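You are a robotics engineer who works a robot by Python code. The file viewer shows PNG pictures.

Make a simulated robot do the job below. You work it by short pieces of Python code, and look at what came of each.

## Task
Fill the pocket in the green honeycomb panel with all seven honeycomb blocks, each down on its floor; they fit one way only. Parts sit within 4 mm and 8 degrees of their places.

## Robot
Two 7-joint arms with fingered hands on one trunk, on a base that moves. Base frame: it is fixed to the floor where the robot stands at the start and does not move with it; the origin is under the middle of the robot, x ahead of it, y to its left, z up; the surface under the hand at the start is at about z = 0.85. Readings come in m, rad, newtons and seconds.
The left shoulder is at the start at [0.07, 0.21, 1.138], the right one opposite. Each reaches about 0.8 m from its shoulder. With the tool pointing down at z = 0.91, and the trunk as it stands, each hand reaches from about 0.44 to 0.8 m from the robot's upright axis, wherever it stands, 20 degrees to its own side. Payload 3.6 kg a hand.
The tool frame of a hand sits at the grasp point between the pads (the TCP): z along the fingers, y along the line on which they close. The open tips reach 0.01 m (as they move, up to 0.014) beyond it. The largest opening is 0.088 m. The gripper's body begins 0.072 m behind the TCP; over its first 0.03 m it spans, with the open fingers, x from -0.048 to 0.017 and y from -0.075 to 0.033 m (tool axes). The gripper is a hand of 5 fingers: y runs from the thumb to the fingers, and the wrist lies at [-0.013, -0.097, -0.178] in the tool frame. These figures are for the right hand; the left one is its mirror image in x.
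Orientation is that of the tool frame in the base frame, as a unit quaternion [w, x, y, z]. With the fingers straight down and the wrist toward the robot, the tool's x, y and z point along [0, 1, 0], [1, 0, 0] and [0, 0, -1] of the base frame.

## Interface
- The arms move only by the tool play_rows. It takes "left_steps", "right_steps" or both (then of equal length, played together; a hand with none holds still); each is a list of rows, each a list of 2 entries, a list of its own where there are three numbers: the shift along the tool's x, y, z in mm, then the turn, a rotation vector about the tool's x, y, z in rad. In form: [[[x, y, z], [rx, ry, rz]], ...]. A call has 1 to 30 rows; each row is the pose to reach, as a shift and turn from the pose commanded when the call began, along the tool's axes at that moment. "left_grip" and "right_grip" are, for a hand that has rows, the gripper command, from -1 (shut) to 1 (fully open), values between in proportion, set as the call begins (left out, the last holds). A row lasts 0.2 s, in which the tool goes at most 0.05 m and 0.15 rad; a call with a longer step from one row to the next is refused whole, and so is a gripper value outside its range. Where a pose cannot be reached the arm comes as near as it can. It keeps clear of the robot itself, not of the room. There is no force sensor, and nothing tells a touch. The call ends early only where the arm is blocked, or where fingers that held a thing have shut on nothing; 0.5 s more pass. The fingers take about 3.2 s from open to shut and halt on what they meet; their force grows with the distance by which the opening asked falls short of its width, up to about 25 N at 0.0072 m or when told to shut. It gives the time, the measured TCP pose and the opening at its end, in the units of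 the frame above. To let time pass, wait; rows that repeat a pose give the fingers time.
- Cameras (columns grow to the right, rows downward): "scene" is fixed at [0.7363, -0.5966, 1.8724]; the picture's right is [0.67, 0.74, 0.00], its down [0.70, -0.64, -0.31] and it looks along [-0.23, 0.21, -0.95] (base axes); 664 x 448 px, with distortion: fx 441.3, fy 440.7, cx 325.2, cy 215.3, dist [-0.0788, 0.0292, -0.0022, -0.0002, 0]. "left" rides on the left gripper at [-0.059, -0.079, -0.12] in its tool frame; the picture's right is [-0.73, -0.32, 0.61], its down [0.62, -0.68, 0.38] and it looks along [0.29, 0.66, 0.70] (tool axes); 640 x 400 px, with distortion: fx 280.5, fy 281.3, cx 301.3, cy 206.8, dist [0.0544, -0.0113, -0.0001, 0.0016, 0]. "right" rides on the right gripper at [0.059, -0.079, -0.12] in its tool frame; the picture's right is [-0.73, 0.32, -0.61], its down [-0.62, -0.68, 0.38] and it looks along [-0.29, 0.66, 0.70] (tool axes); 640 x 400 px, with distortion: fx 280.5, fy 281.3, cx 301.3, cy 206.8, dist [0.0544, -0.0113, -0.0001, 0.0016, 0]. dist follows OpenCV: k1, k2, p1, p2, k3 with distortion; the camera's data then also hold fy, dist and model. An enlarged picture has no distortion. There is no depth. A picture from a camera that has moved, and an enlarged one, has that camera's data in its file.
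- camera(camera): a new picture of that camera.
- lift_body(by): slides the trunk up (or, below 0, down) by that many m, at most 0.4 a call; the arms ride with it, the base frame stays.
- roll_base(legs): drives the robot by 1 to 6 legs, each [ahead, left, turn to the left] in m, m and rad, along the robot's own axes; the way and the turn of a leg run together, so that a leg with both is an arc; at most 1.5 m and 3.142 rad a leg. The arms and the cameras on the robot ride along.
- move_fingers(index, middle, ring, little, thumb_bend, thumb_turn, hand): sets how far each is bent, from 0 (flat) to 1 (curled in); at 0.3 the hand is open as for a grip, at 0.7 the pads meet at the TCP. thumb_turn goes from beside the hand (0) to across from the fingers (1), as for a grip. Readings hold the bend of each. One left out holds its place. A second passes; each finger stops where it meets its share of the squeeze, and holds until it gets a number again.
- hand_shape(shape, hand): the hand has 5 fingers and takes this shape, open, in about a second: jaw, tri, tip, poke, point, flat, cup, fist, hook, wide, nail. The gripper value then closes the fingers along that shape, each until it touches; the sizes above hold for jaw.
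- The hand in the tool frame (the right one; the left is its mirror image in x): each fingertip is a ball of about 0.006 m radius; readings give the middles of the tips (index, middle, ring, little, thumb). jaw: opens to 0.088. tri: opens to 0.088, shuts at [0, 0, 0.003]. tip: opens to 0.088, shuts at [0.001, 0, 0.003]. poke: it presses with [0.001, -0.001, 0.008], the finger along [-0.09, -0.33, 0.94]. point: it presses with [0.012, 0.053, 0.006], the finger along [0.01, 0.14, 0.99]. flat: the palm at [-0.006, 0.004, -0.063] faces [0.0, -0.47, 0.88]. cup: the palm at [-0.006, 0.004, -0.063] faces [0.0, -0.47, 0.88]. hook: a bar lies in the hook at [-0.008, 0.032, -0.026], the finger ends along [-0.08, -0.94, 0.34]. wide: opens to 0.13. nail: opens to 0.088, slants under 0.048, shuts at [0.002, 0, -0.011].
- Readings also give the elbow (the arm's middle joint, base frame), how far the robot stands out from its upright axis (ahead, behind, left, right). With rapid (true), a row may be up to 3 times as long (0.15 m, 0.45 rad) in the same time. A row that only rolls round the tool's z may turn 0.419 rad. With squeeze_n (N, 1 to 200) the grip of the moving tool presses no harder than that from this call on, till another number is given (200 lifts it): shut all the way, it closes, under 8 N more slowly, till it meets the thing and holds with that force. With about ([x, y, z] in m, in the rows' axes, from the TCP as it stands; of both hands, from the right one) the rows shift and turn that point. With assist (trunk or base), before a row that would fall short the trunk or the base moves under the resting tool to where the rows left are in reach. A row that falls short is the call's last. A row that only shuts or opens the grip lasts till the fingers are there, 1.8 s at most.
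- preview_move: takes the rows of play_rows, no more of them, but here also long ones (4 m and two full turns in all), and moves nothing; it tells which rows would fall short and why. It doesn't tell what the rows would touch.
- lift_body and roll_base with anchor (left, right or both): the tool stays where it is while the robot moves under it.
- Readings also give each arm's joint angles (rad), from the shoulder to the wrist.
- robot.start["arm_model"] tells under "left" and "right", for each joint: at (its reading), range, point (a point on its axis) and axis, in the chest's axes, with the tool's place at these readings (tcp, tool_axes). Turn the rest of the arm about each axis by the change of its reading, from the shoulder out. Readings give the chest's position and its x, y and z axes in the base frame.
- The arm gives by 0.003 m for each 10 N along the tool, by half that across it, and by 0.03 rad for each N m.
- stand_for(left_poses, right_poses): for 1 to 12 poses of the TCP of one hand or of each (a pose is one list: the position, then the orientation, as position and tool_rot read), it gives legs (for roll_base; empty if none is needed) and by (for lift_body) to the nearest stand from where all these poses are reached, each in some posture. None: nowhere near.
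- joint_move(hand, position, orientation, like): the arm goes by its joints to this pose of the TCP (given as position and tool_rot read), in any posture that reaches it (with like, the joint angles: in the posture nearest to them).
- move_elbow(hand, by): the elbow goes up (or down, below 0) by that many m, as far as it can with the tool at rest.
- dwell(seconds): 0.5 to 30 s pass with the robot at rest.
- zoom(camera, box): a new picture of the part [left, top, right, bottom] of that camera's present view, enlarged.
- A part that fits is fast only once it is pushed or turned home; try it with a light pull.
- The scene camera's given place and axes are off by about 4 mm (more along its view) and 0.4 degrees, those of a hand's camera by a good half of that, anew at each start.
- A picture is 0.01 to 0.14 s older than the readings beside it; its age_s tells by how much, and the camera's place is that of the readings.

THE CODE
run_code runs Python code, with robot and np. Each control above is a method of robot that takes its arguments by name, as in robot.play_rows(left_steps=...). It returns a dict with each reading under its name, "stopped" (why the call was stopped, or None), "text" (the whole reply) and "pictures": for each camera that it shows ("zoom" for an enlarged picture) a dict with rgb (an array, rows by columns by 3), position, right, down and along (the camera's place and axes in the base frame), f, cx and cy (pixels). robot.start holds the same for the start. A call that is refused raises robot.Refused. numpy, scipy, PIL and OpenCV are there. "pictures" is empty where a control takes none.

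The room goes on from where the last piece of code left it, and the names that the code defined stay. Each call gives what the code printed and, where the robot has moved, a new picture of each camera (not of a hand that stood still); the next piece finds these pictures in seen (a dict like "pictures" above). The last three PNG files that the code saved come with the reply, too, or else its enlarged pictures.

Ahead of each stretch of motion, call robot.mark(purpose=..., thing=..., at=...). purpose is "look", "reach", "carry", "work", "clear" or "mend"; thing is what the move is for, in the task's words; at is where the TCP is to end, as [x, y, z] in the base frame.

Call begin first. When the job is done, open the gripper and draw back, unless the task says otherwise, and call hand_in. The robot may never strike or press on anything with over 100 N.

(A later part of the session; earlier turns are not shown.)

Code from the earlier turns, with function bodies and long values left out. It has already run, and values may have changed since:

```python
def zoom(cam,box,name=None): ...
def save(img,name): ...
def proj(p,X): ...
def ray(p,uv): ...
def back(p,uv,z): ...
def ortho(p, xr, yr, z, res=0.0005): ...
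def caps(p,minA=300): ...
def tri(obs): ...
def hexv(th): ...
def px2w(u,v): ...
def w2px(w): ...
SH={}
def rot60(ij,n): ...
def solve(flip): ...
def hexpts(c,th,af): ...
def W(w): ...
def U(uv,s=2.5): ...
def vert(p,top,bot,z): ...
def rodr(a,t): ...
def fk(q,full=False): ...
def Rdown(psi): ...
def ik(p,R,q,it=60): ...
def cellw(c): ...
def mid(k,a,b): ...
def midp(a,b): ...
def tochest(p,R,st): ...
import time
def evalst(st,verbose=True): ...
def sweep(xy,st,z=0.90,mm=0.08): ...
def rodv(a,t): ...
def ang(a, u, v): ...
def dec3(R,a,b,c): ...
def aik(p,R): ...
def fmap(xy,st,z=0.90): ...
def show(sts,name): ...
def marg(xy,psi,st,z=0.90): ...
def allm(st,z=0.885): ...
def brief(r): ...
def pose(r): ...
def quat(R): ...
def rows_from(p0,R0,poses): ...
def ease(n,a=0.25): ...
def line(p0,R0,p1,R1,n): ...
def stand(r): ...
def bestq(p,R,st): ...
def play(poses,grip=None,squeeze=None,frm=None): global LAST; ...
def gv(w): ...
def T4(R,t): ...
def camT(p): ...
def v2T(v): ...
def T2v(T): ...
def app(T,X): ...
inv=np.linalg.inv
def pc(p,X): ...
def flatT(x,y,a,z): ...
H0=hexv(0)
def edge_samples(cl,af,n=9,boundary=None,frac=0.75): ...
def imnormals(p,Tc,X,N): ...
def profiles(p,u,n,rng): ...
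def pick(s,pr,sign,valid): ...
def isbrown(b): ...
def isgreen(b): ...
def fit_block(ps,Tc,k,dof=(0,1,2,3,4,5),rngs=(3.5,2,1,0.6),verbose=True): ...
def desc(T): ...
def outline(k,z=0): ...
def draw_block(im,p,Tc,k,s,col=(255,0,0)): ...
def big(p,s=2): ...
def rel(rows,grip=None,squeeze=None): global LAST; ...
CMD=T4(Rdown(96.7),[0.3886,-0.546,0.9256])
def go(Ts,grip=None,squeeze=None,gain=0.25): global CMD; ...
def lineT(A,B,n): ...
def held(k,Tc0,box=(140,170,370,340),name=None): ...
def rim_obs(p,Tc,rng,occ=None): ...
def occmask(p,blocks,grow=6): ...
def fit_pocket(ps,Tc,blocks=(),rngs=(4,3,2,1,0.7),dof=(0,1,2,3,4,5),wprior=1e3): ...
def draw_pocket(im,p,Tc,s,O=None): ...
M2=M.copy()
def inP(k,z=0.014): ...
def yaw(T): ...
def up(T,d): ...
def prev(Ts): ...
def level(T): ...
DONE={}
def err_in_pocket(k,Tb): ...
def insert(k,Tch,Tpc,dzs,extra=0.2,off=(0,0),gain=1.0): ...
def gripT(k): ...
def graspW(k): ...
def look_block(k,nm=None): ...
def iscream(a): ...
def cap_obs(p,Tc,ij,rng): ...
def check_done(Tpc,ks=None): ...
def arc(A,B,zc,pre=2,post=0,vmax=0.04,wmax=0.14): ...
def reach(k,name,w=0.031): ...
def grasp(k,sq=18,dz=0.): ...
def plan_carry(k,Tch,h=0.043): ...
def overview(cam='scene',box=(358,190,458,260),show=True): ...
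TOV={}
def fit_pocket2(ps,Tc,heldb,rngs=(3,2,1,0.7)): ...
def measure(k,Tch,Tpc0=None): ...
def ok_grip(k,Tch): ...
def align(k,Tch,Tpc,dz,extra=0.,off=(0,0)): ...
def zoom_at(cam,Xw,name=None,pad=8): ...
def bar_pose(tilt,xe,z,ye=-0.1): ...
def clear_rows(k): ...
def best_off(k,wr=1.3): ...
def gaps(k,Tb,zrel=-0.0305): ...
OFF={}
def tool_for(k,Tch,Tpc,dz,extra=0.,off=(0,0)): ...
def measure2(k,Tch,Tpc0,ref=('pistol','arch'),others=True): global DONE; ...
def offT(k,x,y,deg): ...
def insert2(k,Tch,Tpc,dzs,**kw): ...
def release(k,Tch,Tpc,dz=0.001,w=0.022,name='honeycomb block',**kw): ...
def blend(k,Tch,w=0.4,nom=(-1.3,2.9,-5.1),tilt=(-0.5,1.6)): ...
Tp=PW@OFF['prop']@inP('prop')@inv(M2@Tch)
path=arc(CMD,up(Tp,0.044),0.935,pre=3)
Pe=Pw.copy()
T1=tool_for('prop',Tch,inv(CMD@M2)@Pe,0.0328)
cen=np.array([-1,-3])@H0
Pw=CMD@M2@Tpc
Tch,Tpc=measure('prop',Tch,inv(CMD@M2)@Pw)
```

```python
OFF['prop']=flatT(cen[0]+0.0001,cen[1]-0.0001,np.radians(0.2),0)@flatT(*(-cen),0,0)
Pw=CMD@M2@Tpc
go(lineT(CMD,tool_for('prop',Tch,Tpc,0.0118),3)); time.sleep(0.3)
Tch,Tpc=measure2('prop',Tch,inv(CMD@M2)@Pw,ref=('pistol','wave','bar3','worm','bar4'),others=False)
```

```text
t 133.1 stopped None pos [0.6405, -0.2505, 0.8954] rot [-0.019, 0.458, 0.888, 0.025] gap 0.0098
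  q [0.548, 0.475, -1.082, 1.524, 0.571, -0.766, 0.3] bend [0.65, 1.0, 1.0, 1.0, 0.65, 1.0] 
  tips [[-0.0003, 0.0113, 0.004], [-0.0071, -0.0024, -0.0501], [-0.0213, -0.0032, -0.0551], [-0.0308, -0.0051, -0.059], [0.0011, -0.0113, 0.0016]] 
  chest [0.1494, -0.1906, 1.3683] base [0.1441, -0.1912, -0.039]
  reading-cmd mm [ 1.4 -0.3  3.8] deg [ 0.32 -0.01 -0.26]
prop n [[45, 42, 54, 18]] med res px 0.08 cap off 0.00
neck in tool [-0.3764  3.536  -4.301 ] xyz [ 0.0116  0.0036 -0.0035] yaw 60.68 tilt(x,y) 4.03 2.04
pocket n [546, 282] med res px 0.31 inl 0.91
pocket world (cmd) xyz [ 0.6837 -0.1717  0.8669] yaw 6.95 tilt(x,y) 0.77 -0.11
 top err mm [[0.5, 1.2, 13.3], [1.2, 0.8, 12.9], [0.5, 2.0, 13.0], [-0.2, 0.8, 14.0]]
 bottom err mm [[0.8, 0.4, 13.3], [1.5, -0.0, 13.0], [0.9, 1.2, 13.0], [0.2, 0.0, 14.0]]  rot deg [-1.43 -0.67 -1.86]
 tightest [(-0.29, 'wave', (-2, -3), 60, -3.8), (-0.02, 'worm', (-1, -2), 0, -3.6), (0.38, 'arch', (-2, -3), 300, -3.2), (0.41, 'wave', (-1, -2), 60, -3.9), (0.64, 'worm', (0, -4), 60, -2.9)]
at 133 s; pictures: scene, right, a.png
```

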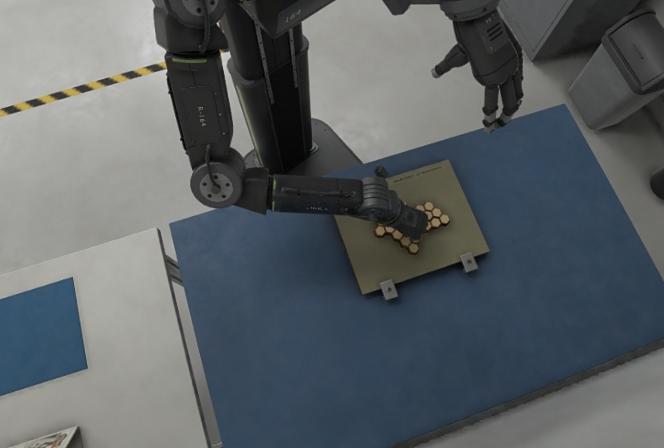

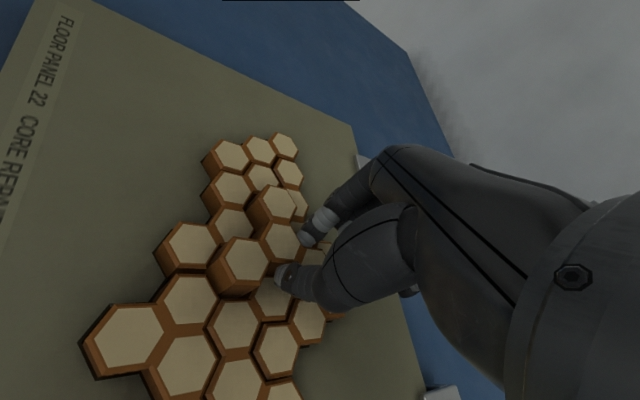

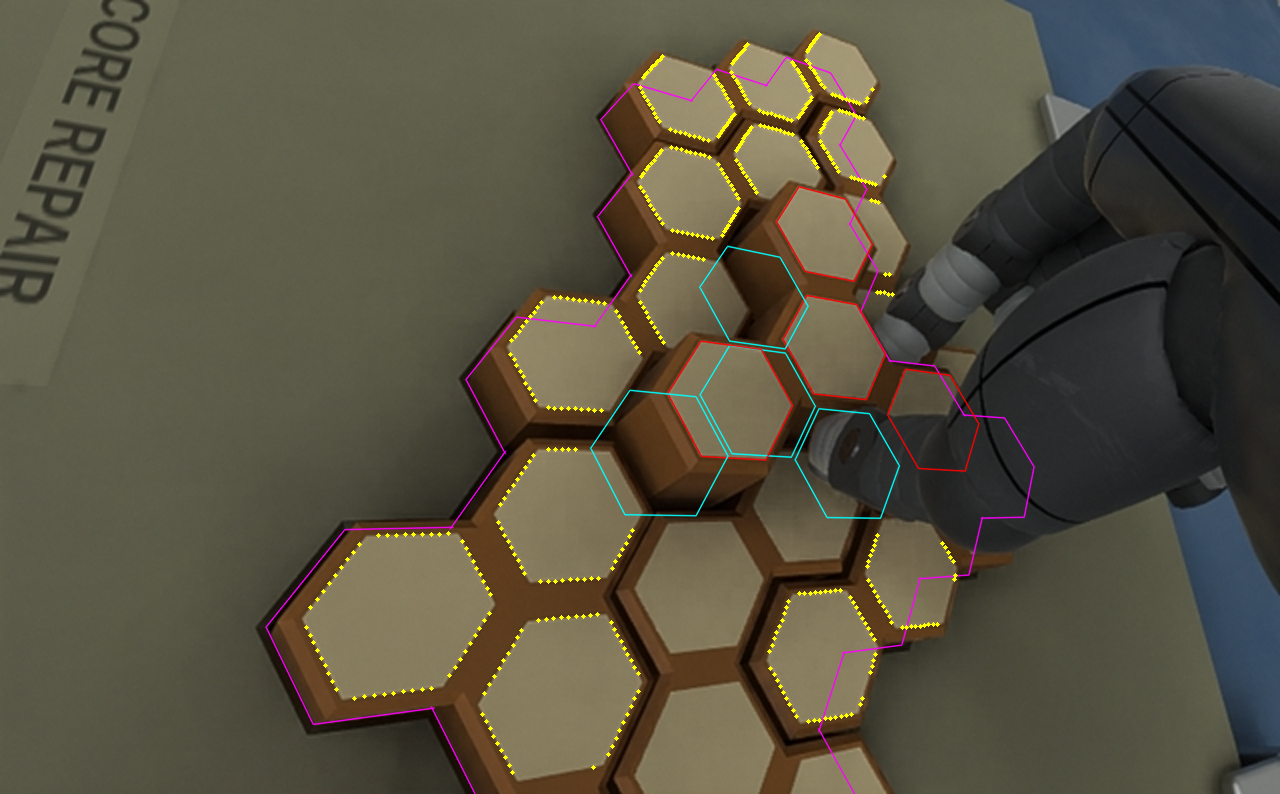

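```python
Pw=CMD@M2@Tpc
robot.mark(purpose='clear',thing='seventh honeycomb block',at=up(CMD,0.1)[:3,3].tolist())
go([up(CMD,0.0012)]*2,grip=gv(0.022)); time.sleep(0.3)
Tb,Tpc=measure2('prop',inv(CMD@M2)@Pw@inP('prop'),inv(CMD@M2)@Pw,ref=('pistol','wave','bar3','worm','bar4'),others=False)
```

```text
t 134.1 stopped None pos [0.6402, -0.2505, 0.8953] rot [-0.018, 0.457, 0.889, 0.023] gap 0.0206
  q [0.55, 0.475, -1.084, 1.525, 0.572, -0.773, 0.3] bend [0.6, 1.0, 1.0, 1.0, 0.6, 1.0] 
  tips [[0.0, 0.0155, 0.0026], [-0.0068, -0.0018, -0.0478], [-0.0217, -0.0044, -0.0545], [-0.0308, -0.0051, -0.059], [0.0014, -0.0156, 0.002]] 
  chest [0.151, -0.19, 1.3684] base [0.1441, -0.1912, -0.039]
  reading-cmd mm [ 1.1 -0.3  2.5] deg [ 0.06 -0.01 -0.1 ]
prop n [[54, 54, 54, 26]] med res px 0.10 cap off 0.00
neck in tool [-1.5782  3.3013  9.524 ] xyz [0.0104 0.0029 0.0102] yaw 58.01 tilt(x,y) 3.14 1.17
pocket n [611, 356] med res px 0.28 inl 0.94
pocket world (cmd) xyz [ 0.6842 -0.1716  0.8687] yaw 6.96 tilt(x,y) 0.51 -0.38
 top err mm [[0.0, 0.5, -0.5], [-0.2, 0.7, -0.5], [0.0, 0.2, -0.8], [0.3, 0.7, -0.1]]
 bottom err mm [[0.4, 0.2, -0.5], [0.2, 0.4, -0.5], [0.4, -0.1, -0.7], [0.7, 0.4, -0.1]]  rot deg [-0.48 -0.69  0.77]
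 tightest [(-0.21, 'arch', (-2, -3), 300, -17.0), (0.17, 'worm', (0, -4), 60, -16.6), (0.88, 'wave', (-1, -2), 60, -16.9), (0.93, 'worm', (0, -4), 0, -16.4), (1.14, 'wave', (-2, -3), 60, -17.2)]
at 134 s; pictures: scene, right, a.png
```

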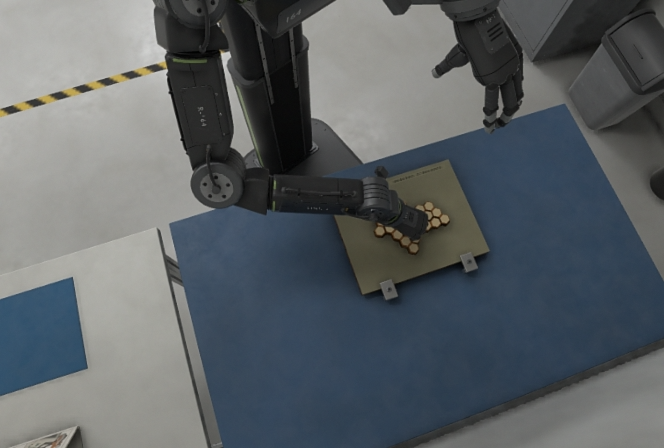

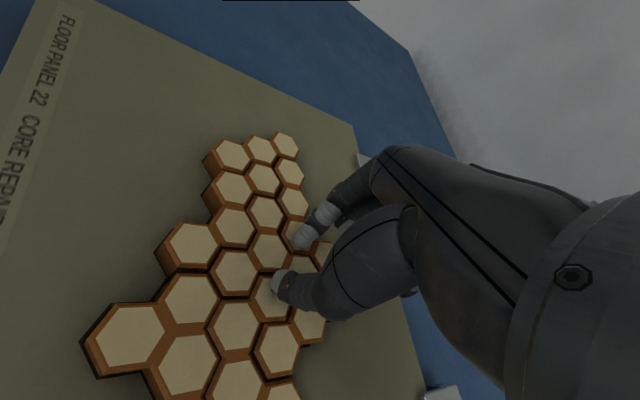

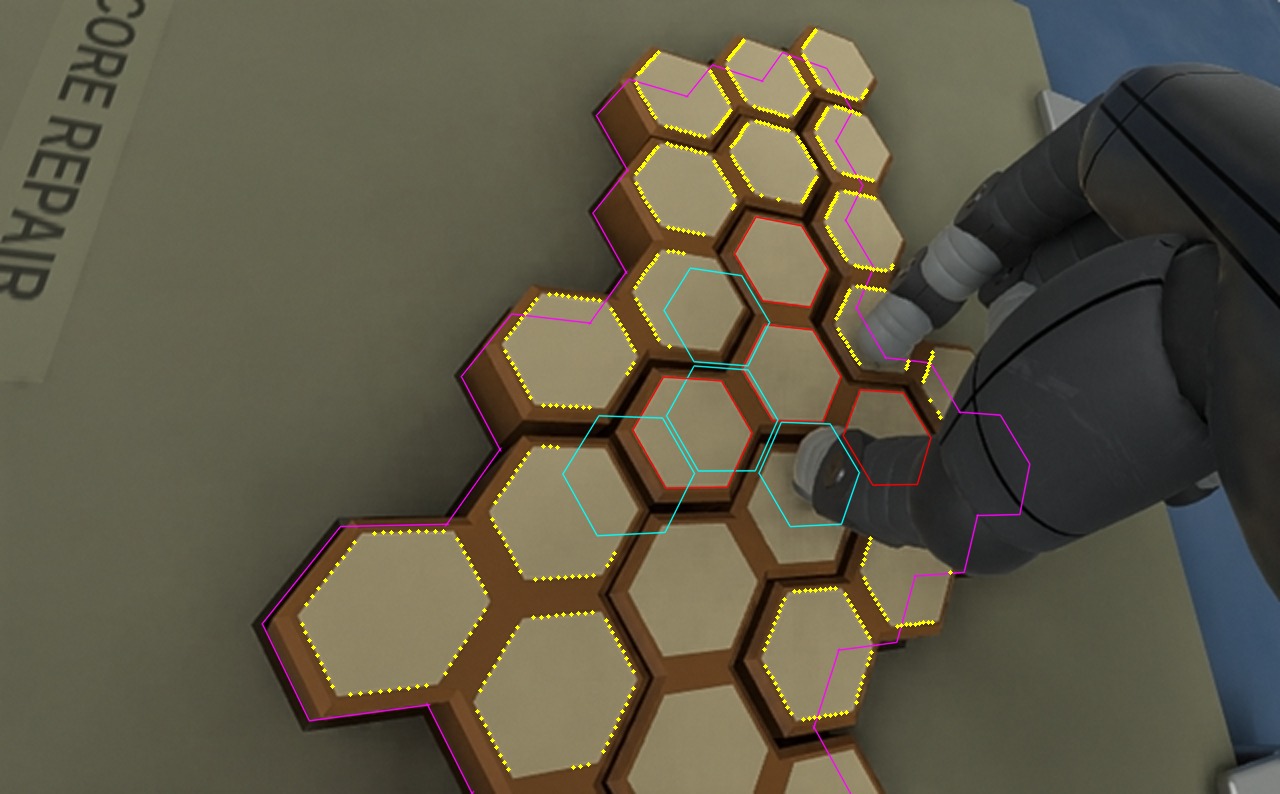

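```python
E_=T4(Rdown(25),[0.52,-0.46,1.0])
path=[up(CMD,0.012),up(CMD,0.035)]+lineT(up(CMD,0.06),E_,9)
if prev(path):
    robot.mark(purpose='clear',thing='filled honeycomb panel',at=E_[:3,3].tolist())
    go(path,grip=1)
DONE['prop']=inP('prop')
for k in DONE: DONE[k]=inP(k)
qs_,Ts_=overview('scene')
ql=zoom('left',(400,280,550,385)); save(big(ql),'left.png')
# heights: triangulate each block between the scene and left cameras
for k in DONE:
    X=np.c_[SH[k]@H0,np.zeros(len(SH[k]))]; obs=[]
    for q,T in ((qs_,Ts_),(ql,TOV['left'])):
        Tb,_=fit_block(q,T@DONE[k],k,dof=(0,1,5),rngs=(3,2,1,0.6),verbose=False); obs.append((inv(T)[:3,3],app(inv(T)@Tb,X)))
    zs=[]
    for i in range(len(X)):
        A=np.zeros((3,3));b=np.zeros(3)
        for C,Pn in obs:
            d=Pn[i]-C; d/=np.linalg.norm(d); Mx=np.eye(3)-np.outer(d,d); A+=Mx;b+=Mx@C
        zs.append(np.linalg.solve(A,b)[2]-0.014)
    print(k,'height over seat mm',np.round(np.array(zs)*1e3,1),'turn deg %.2f'%np.degrees(T2v(inv(inP(k))@DONE[k])[5]))
```

```text
every row is in reach
t 136.8 stopped None pos [0.5208, -0.4592, 1.0009] rot [-0.002, 0.537, 0.843, 0.001] gap 0.0773
  q [0.236, 1.339, -0.852, 2.236, 0.614, -0.689, 0.628] bend [0.31, 0.93, 0.95, 0.97, 0.35, 0.98] 
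  tips [[0.0, 0.048, 0.0034], [-0.0071, -0.0038, -0.0404], [-0.0211, -0.0059, -0.0465], [-0.0315, -0.0072, -0.0523], [-0.0002, -0.0501, 0.0005]] 
  chest [0.1504, -0.1926, 1.3666] base [0.1441, -0.1912, -0.039]
  reading-cmd mm [0.8 0.8 0.9] deg [0.22 0.13 0.  ]
   scene pistol 216 [[-0.7, -0.5], [-0.7, -0.5], [-0.7, -0.5], [-0.7, -0.5]]
   scene arch 216 [[-1.0, -0.1], [-1.0, -0.2], [-0.9, -0.3], [-0.8, -0.2]]
   scene bar4 216 [[0.1, -0.7], [0.1, -0.6], [0.1, -0.4], [0.1, -0.3]]
   scene bar3 162 [[-0.4, 0.6], [-0.4, 0.3], [-0.4, 0.1]]
   scene worm 216 [[0.8, -0.3], [0.8, -0.3], [0.8, -0.3], [0.8, -0.3]]
   scene wave 216 [[-0.0, 0.9], [-0.0, 1.0], [-0.0, 1.0], [-0.0, 1.0]]
   scene prop 216 [[-0.1, 0.6], [-0.4, 0.8], [-0.1, 0.3], [0.2, 0.8]]
pistol height over seat mm [-1.6 -1.6 -1.6 -1.7] turn deg 0.00
arch height over seat mm [-1.5 -1.5 -1.5 -1.5] turn deg 0.35
bar4 height over seat mm [-1.3 -1.4 -1.5 -1.5] turn deg -0.34
bar3 height over seat mm [-1.6 -1.5 -1.5] turn deg -0.62
worm height over seat mm [-1.4 -1.4 -1.4 -1.5] turn deg 0.00
wave height over seat mm [-1.5 -1.6 -1.6 -1.6] turn deg -0.02
prop height over seat mm [-1.5 -1.5 -1.6 -1.5] turn deg 0.79
at 138 s; pictures: scene, right, scene.png, left.png
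```

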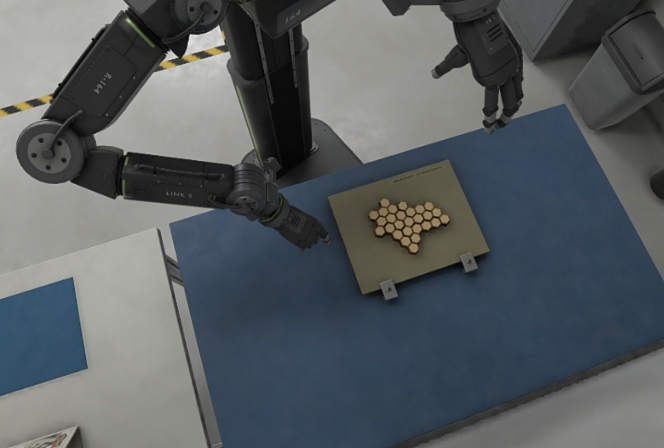

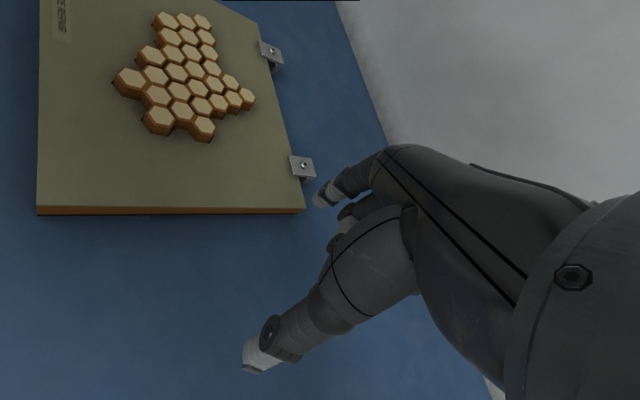

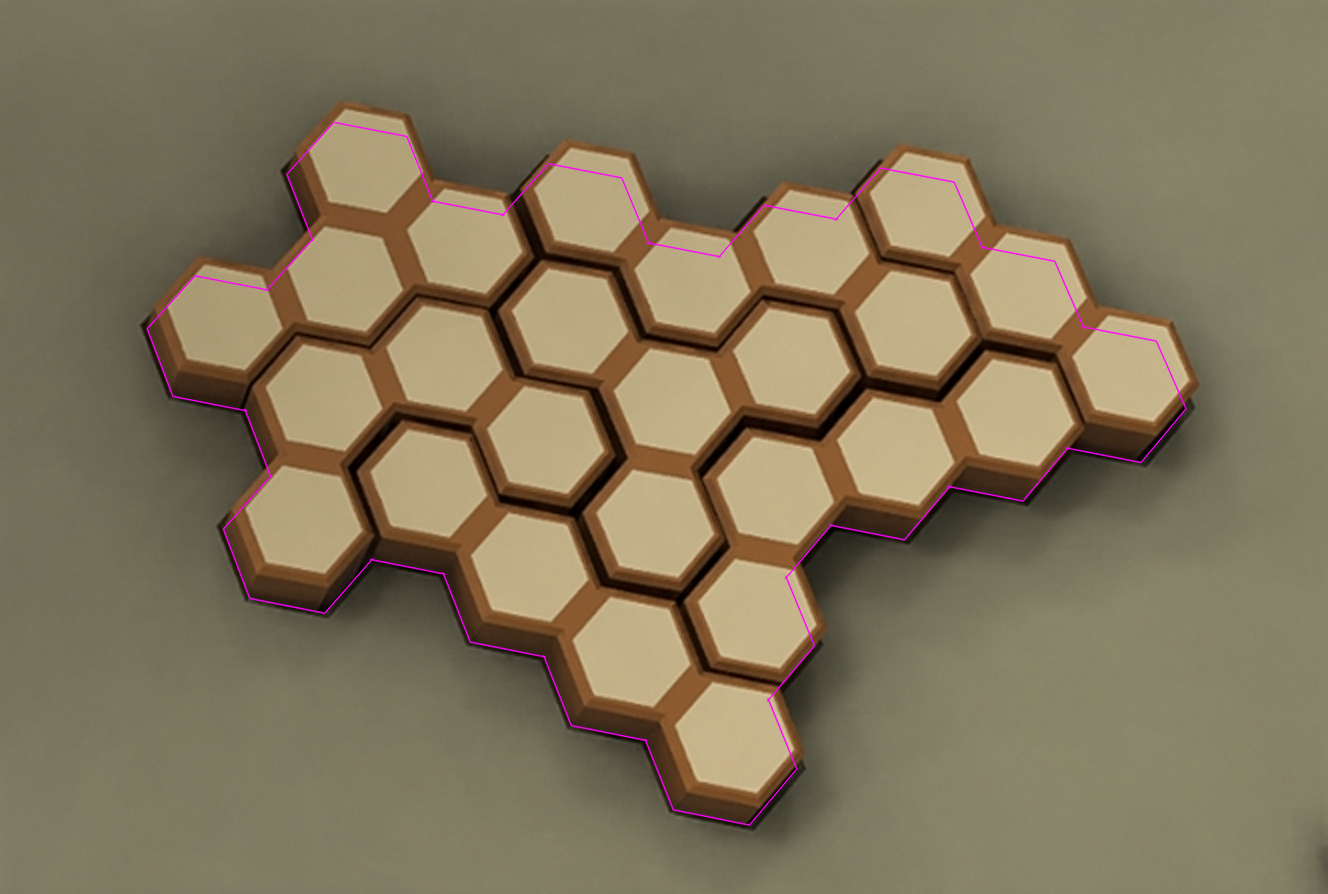

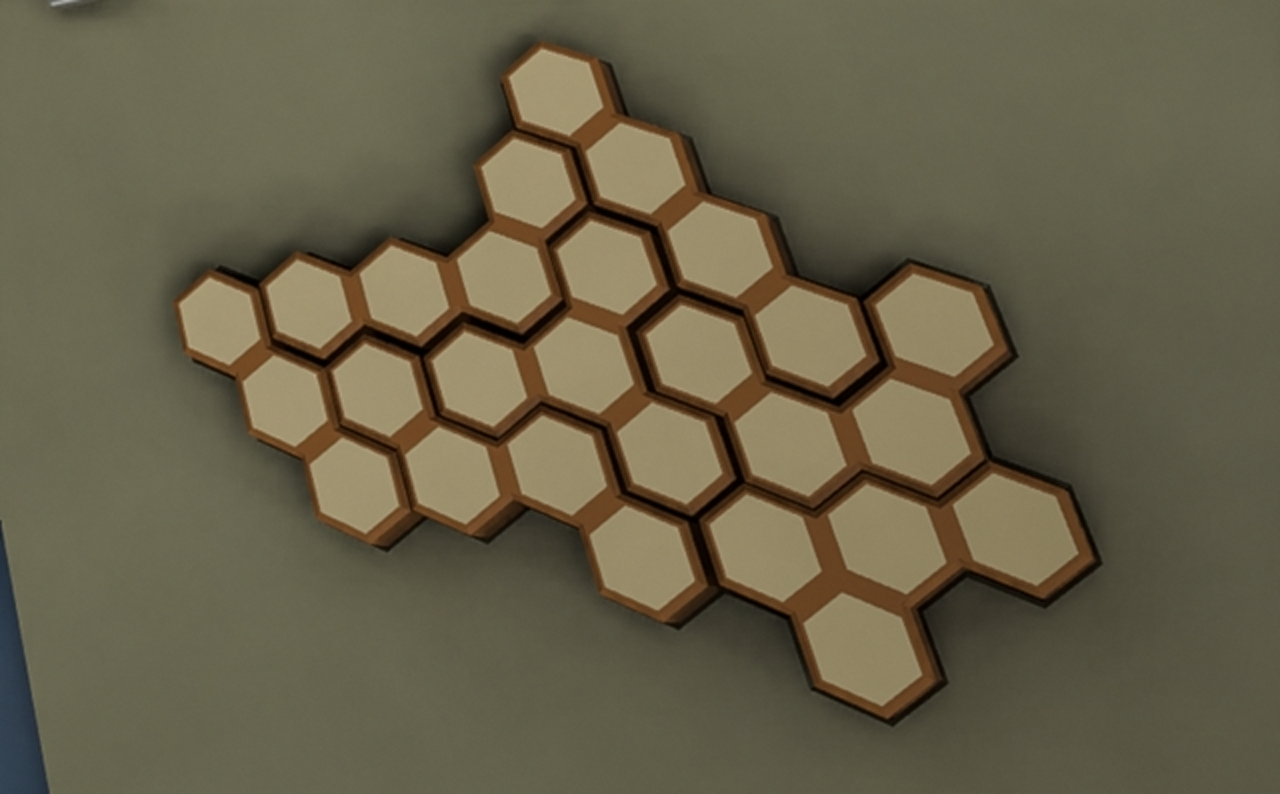

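Request:
hand_in()

```text
Handed in.
```

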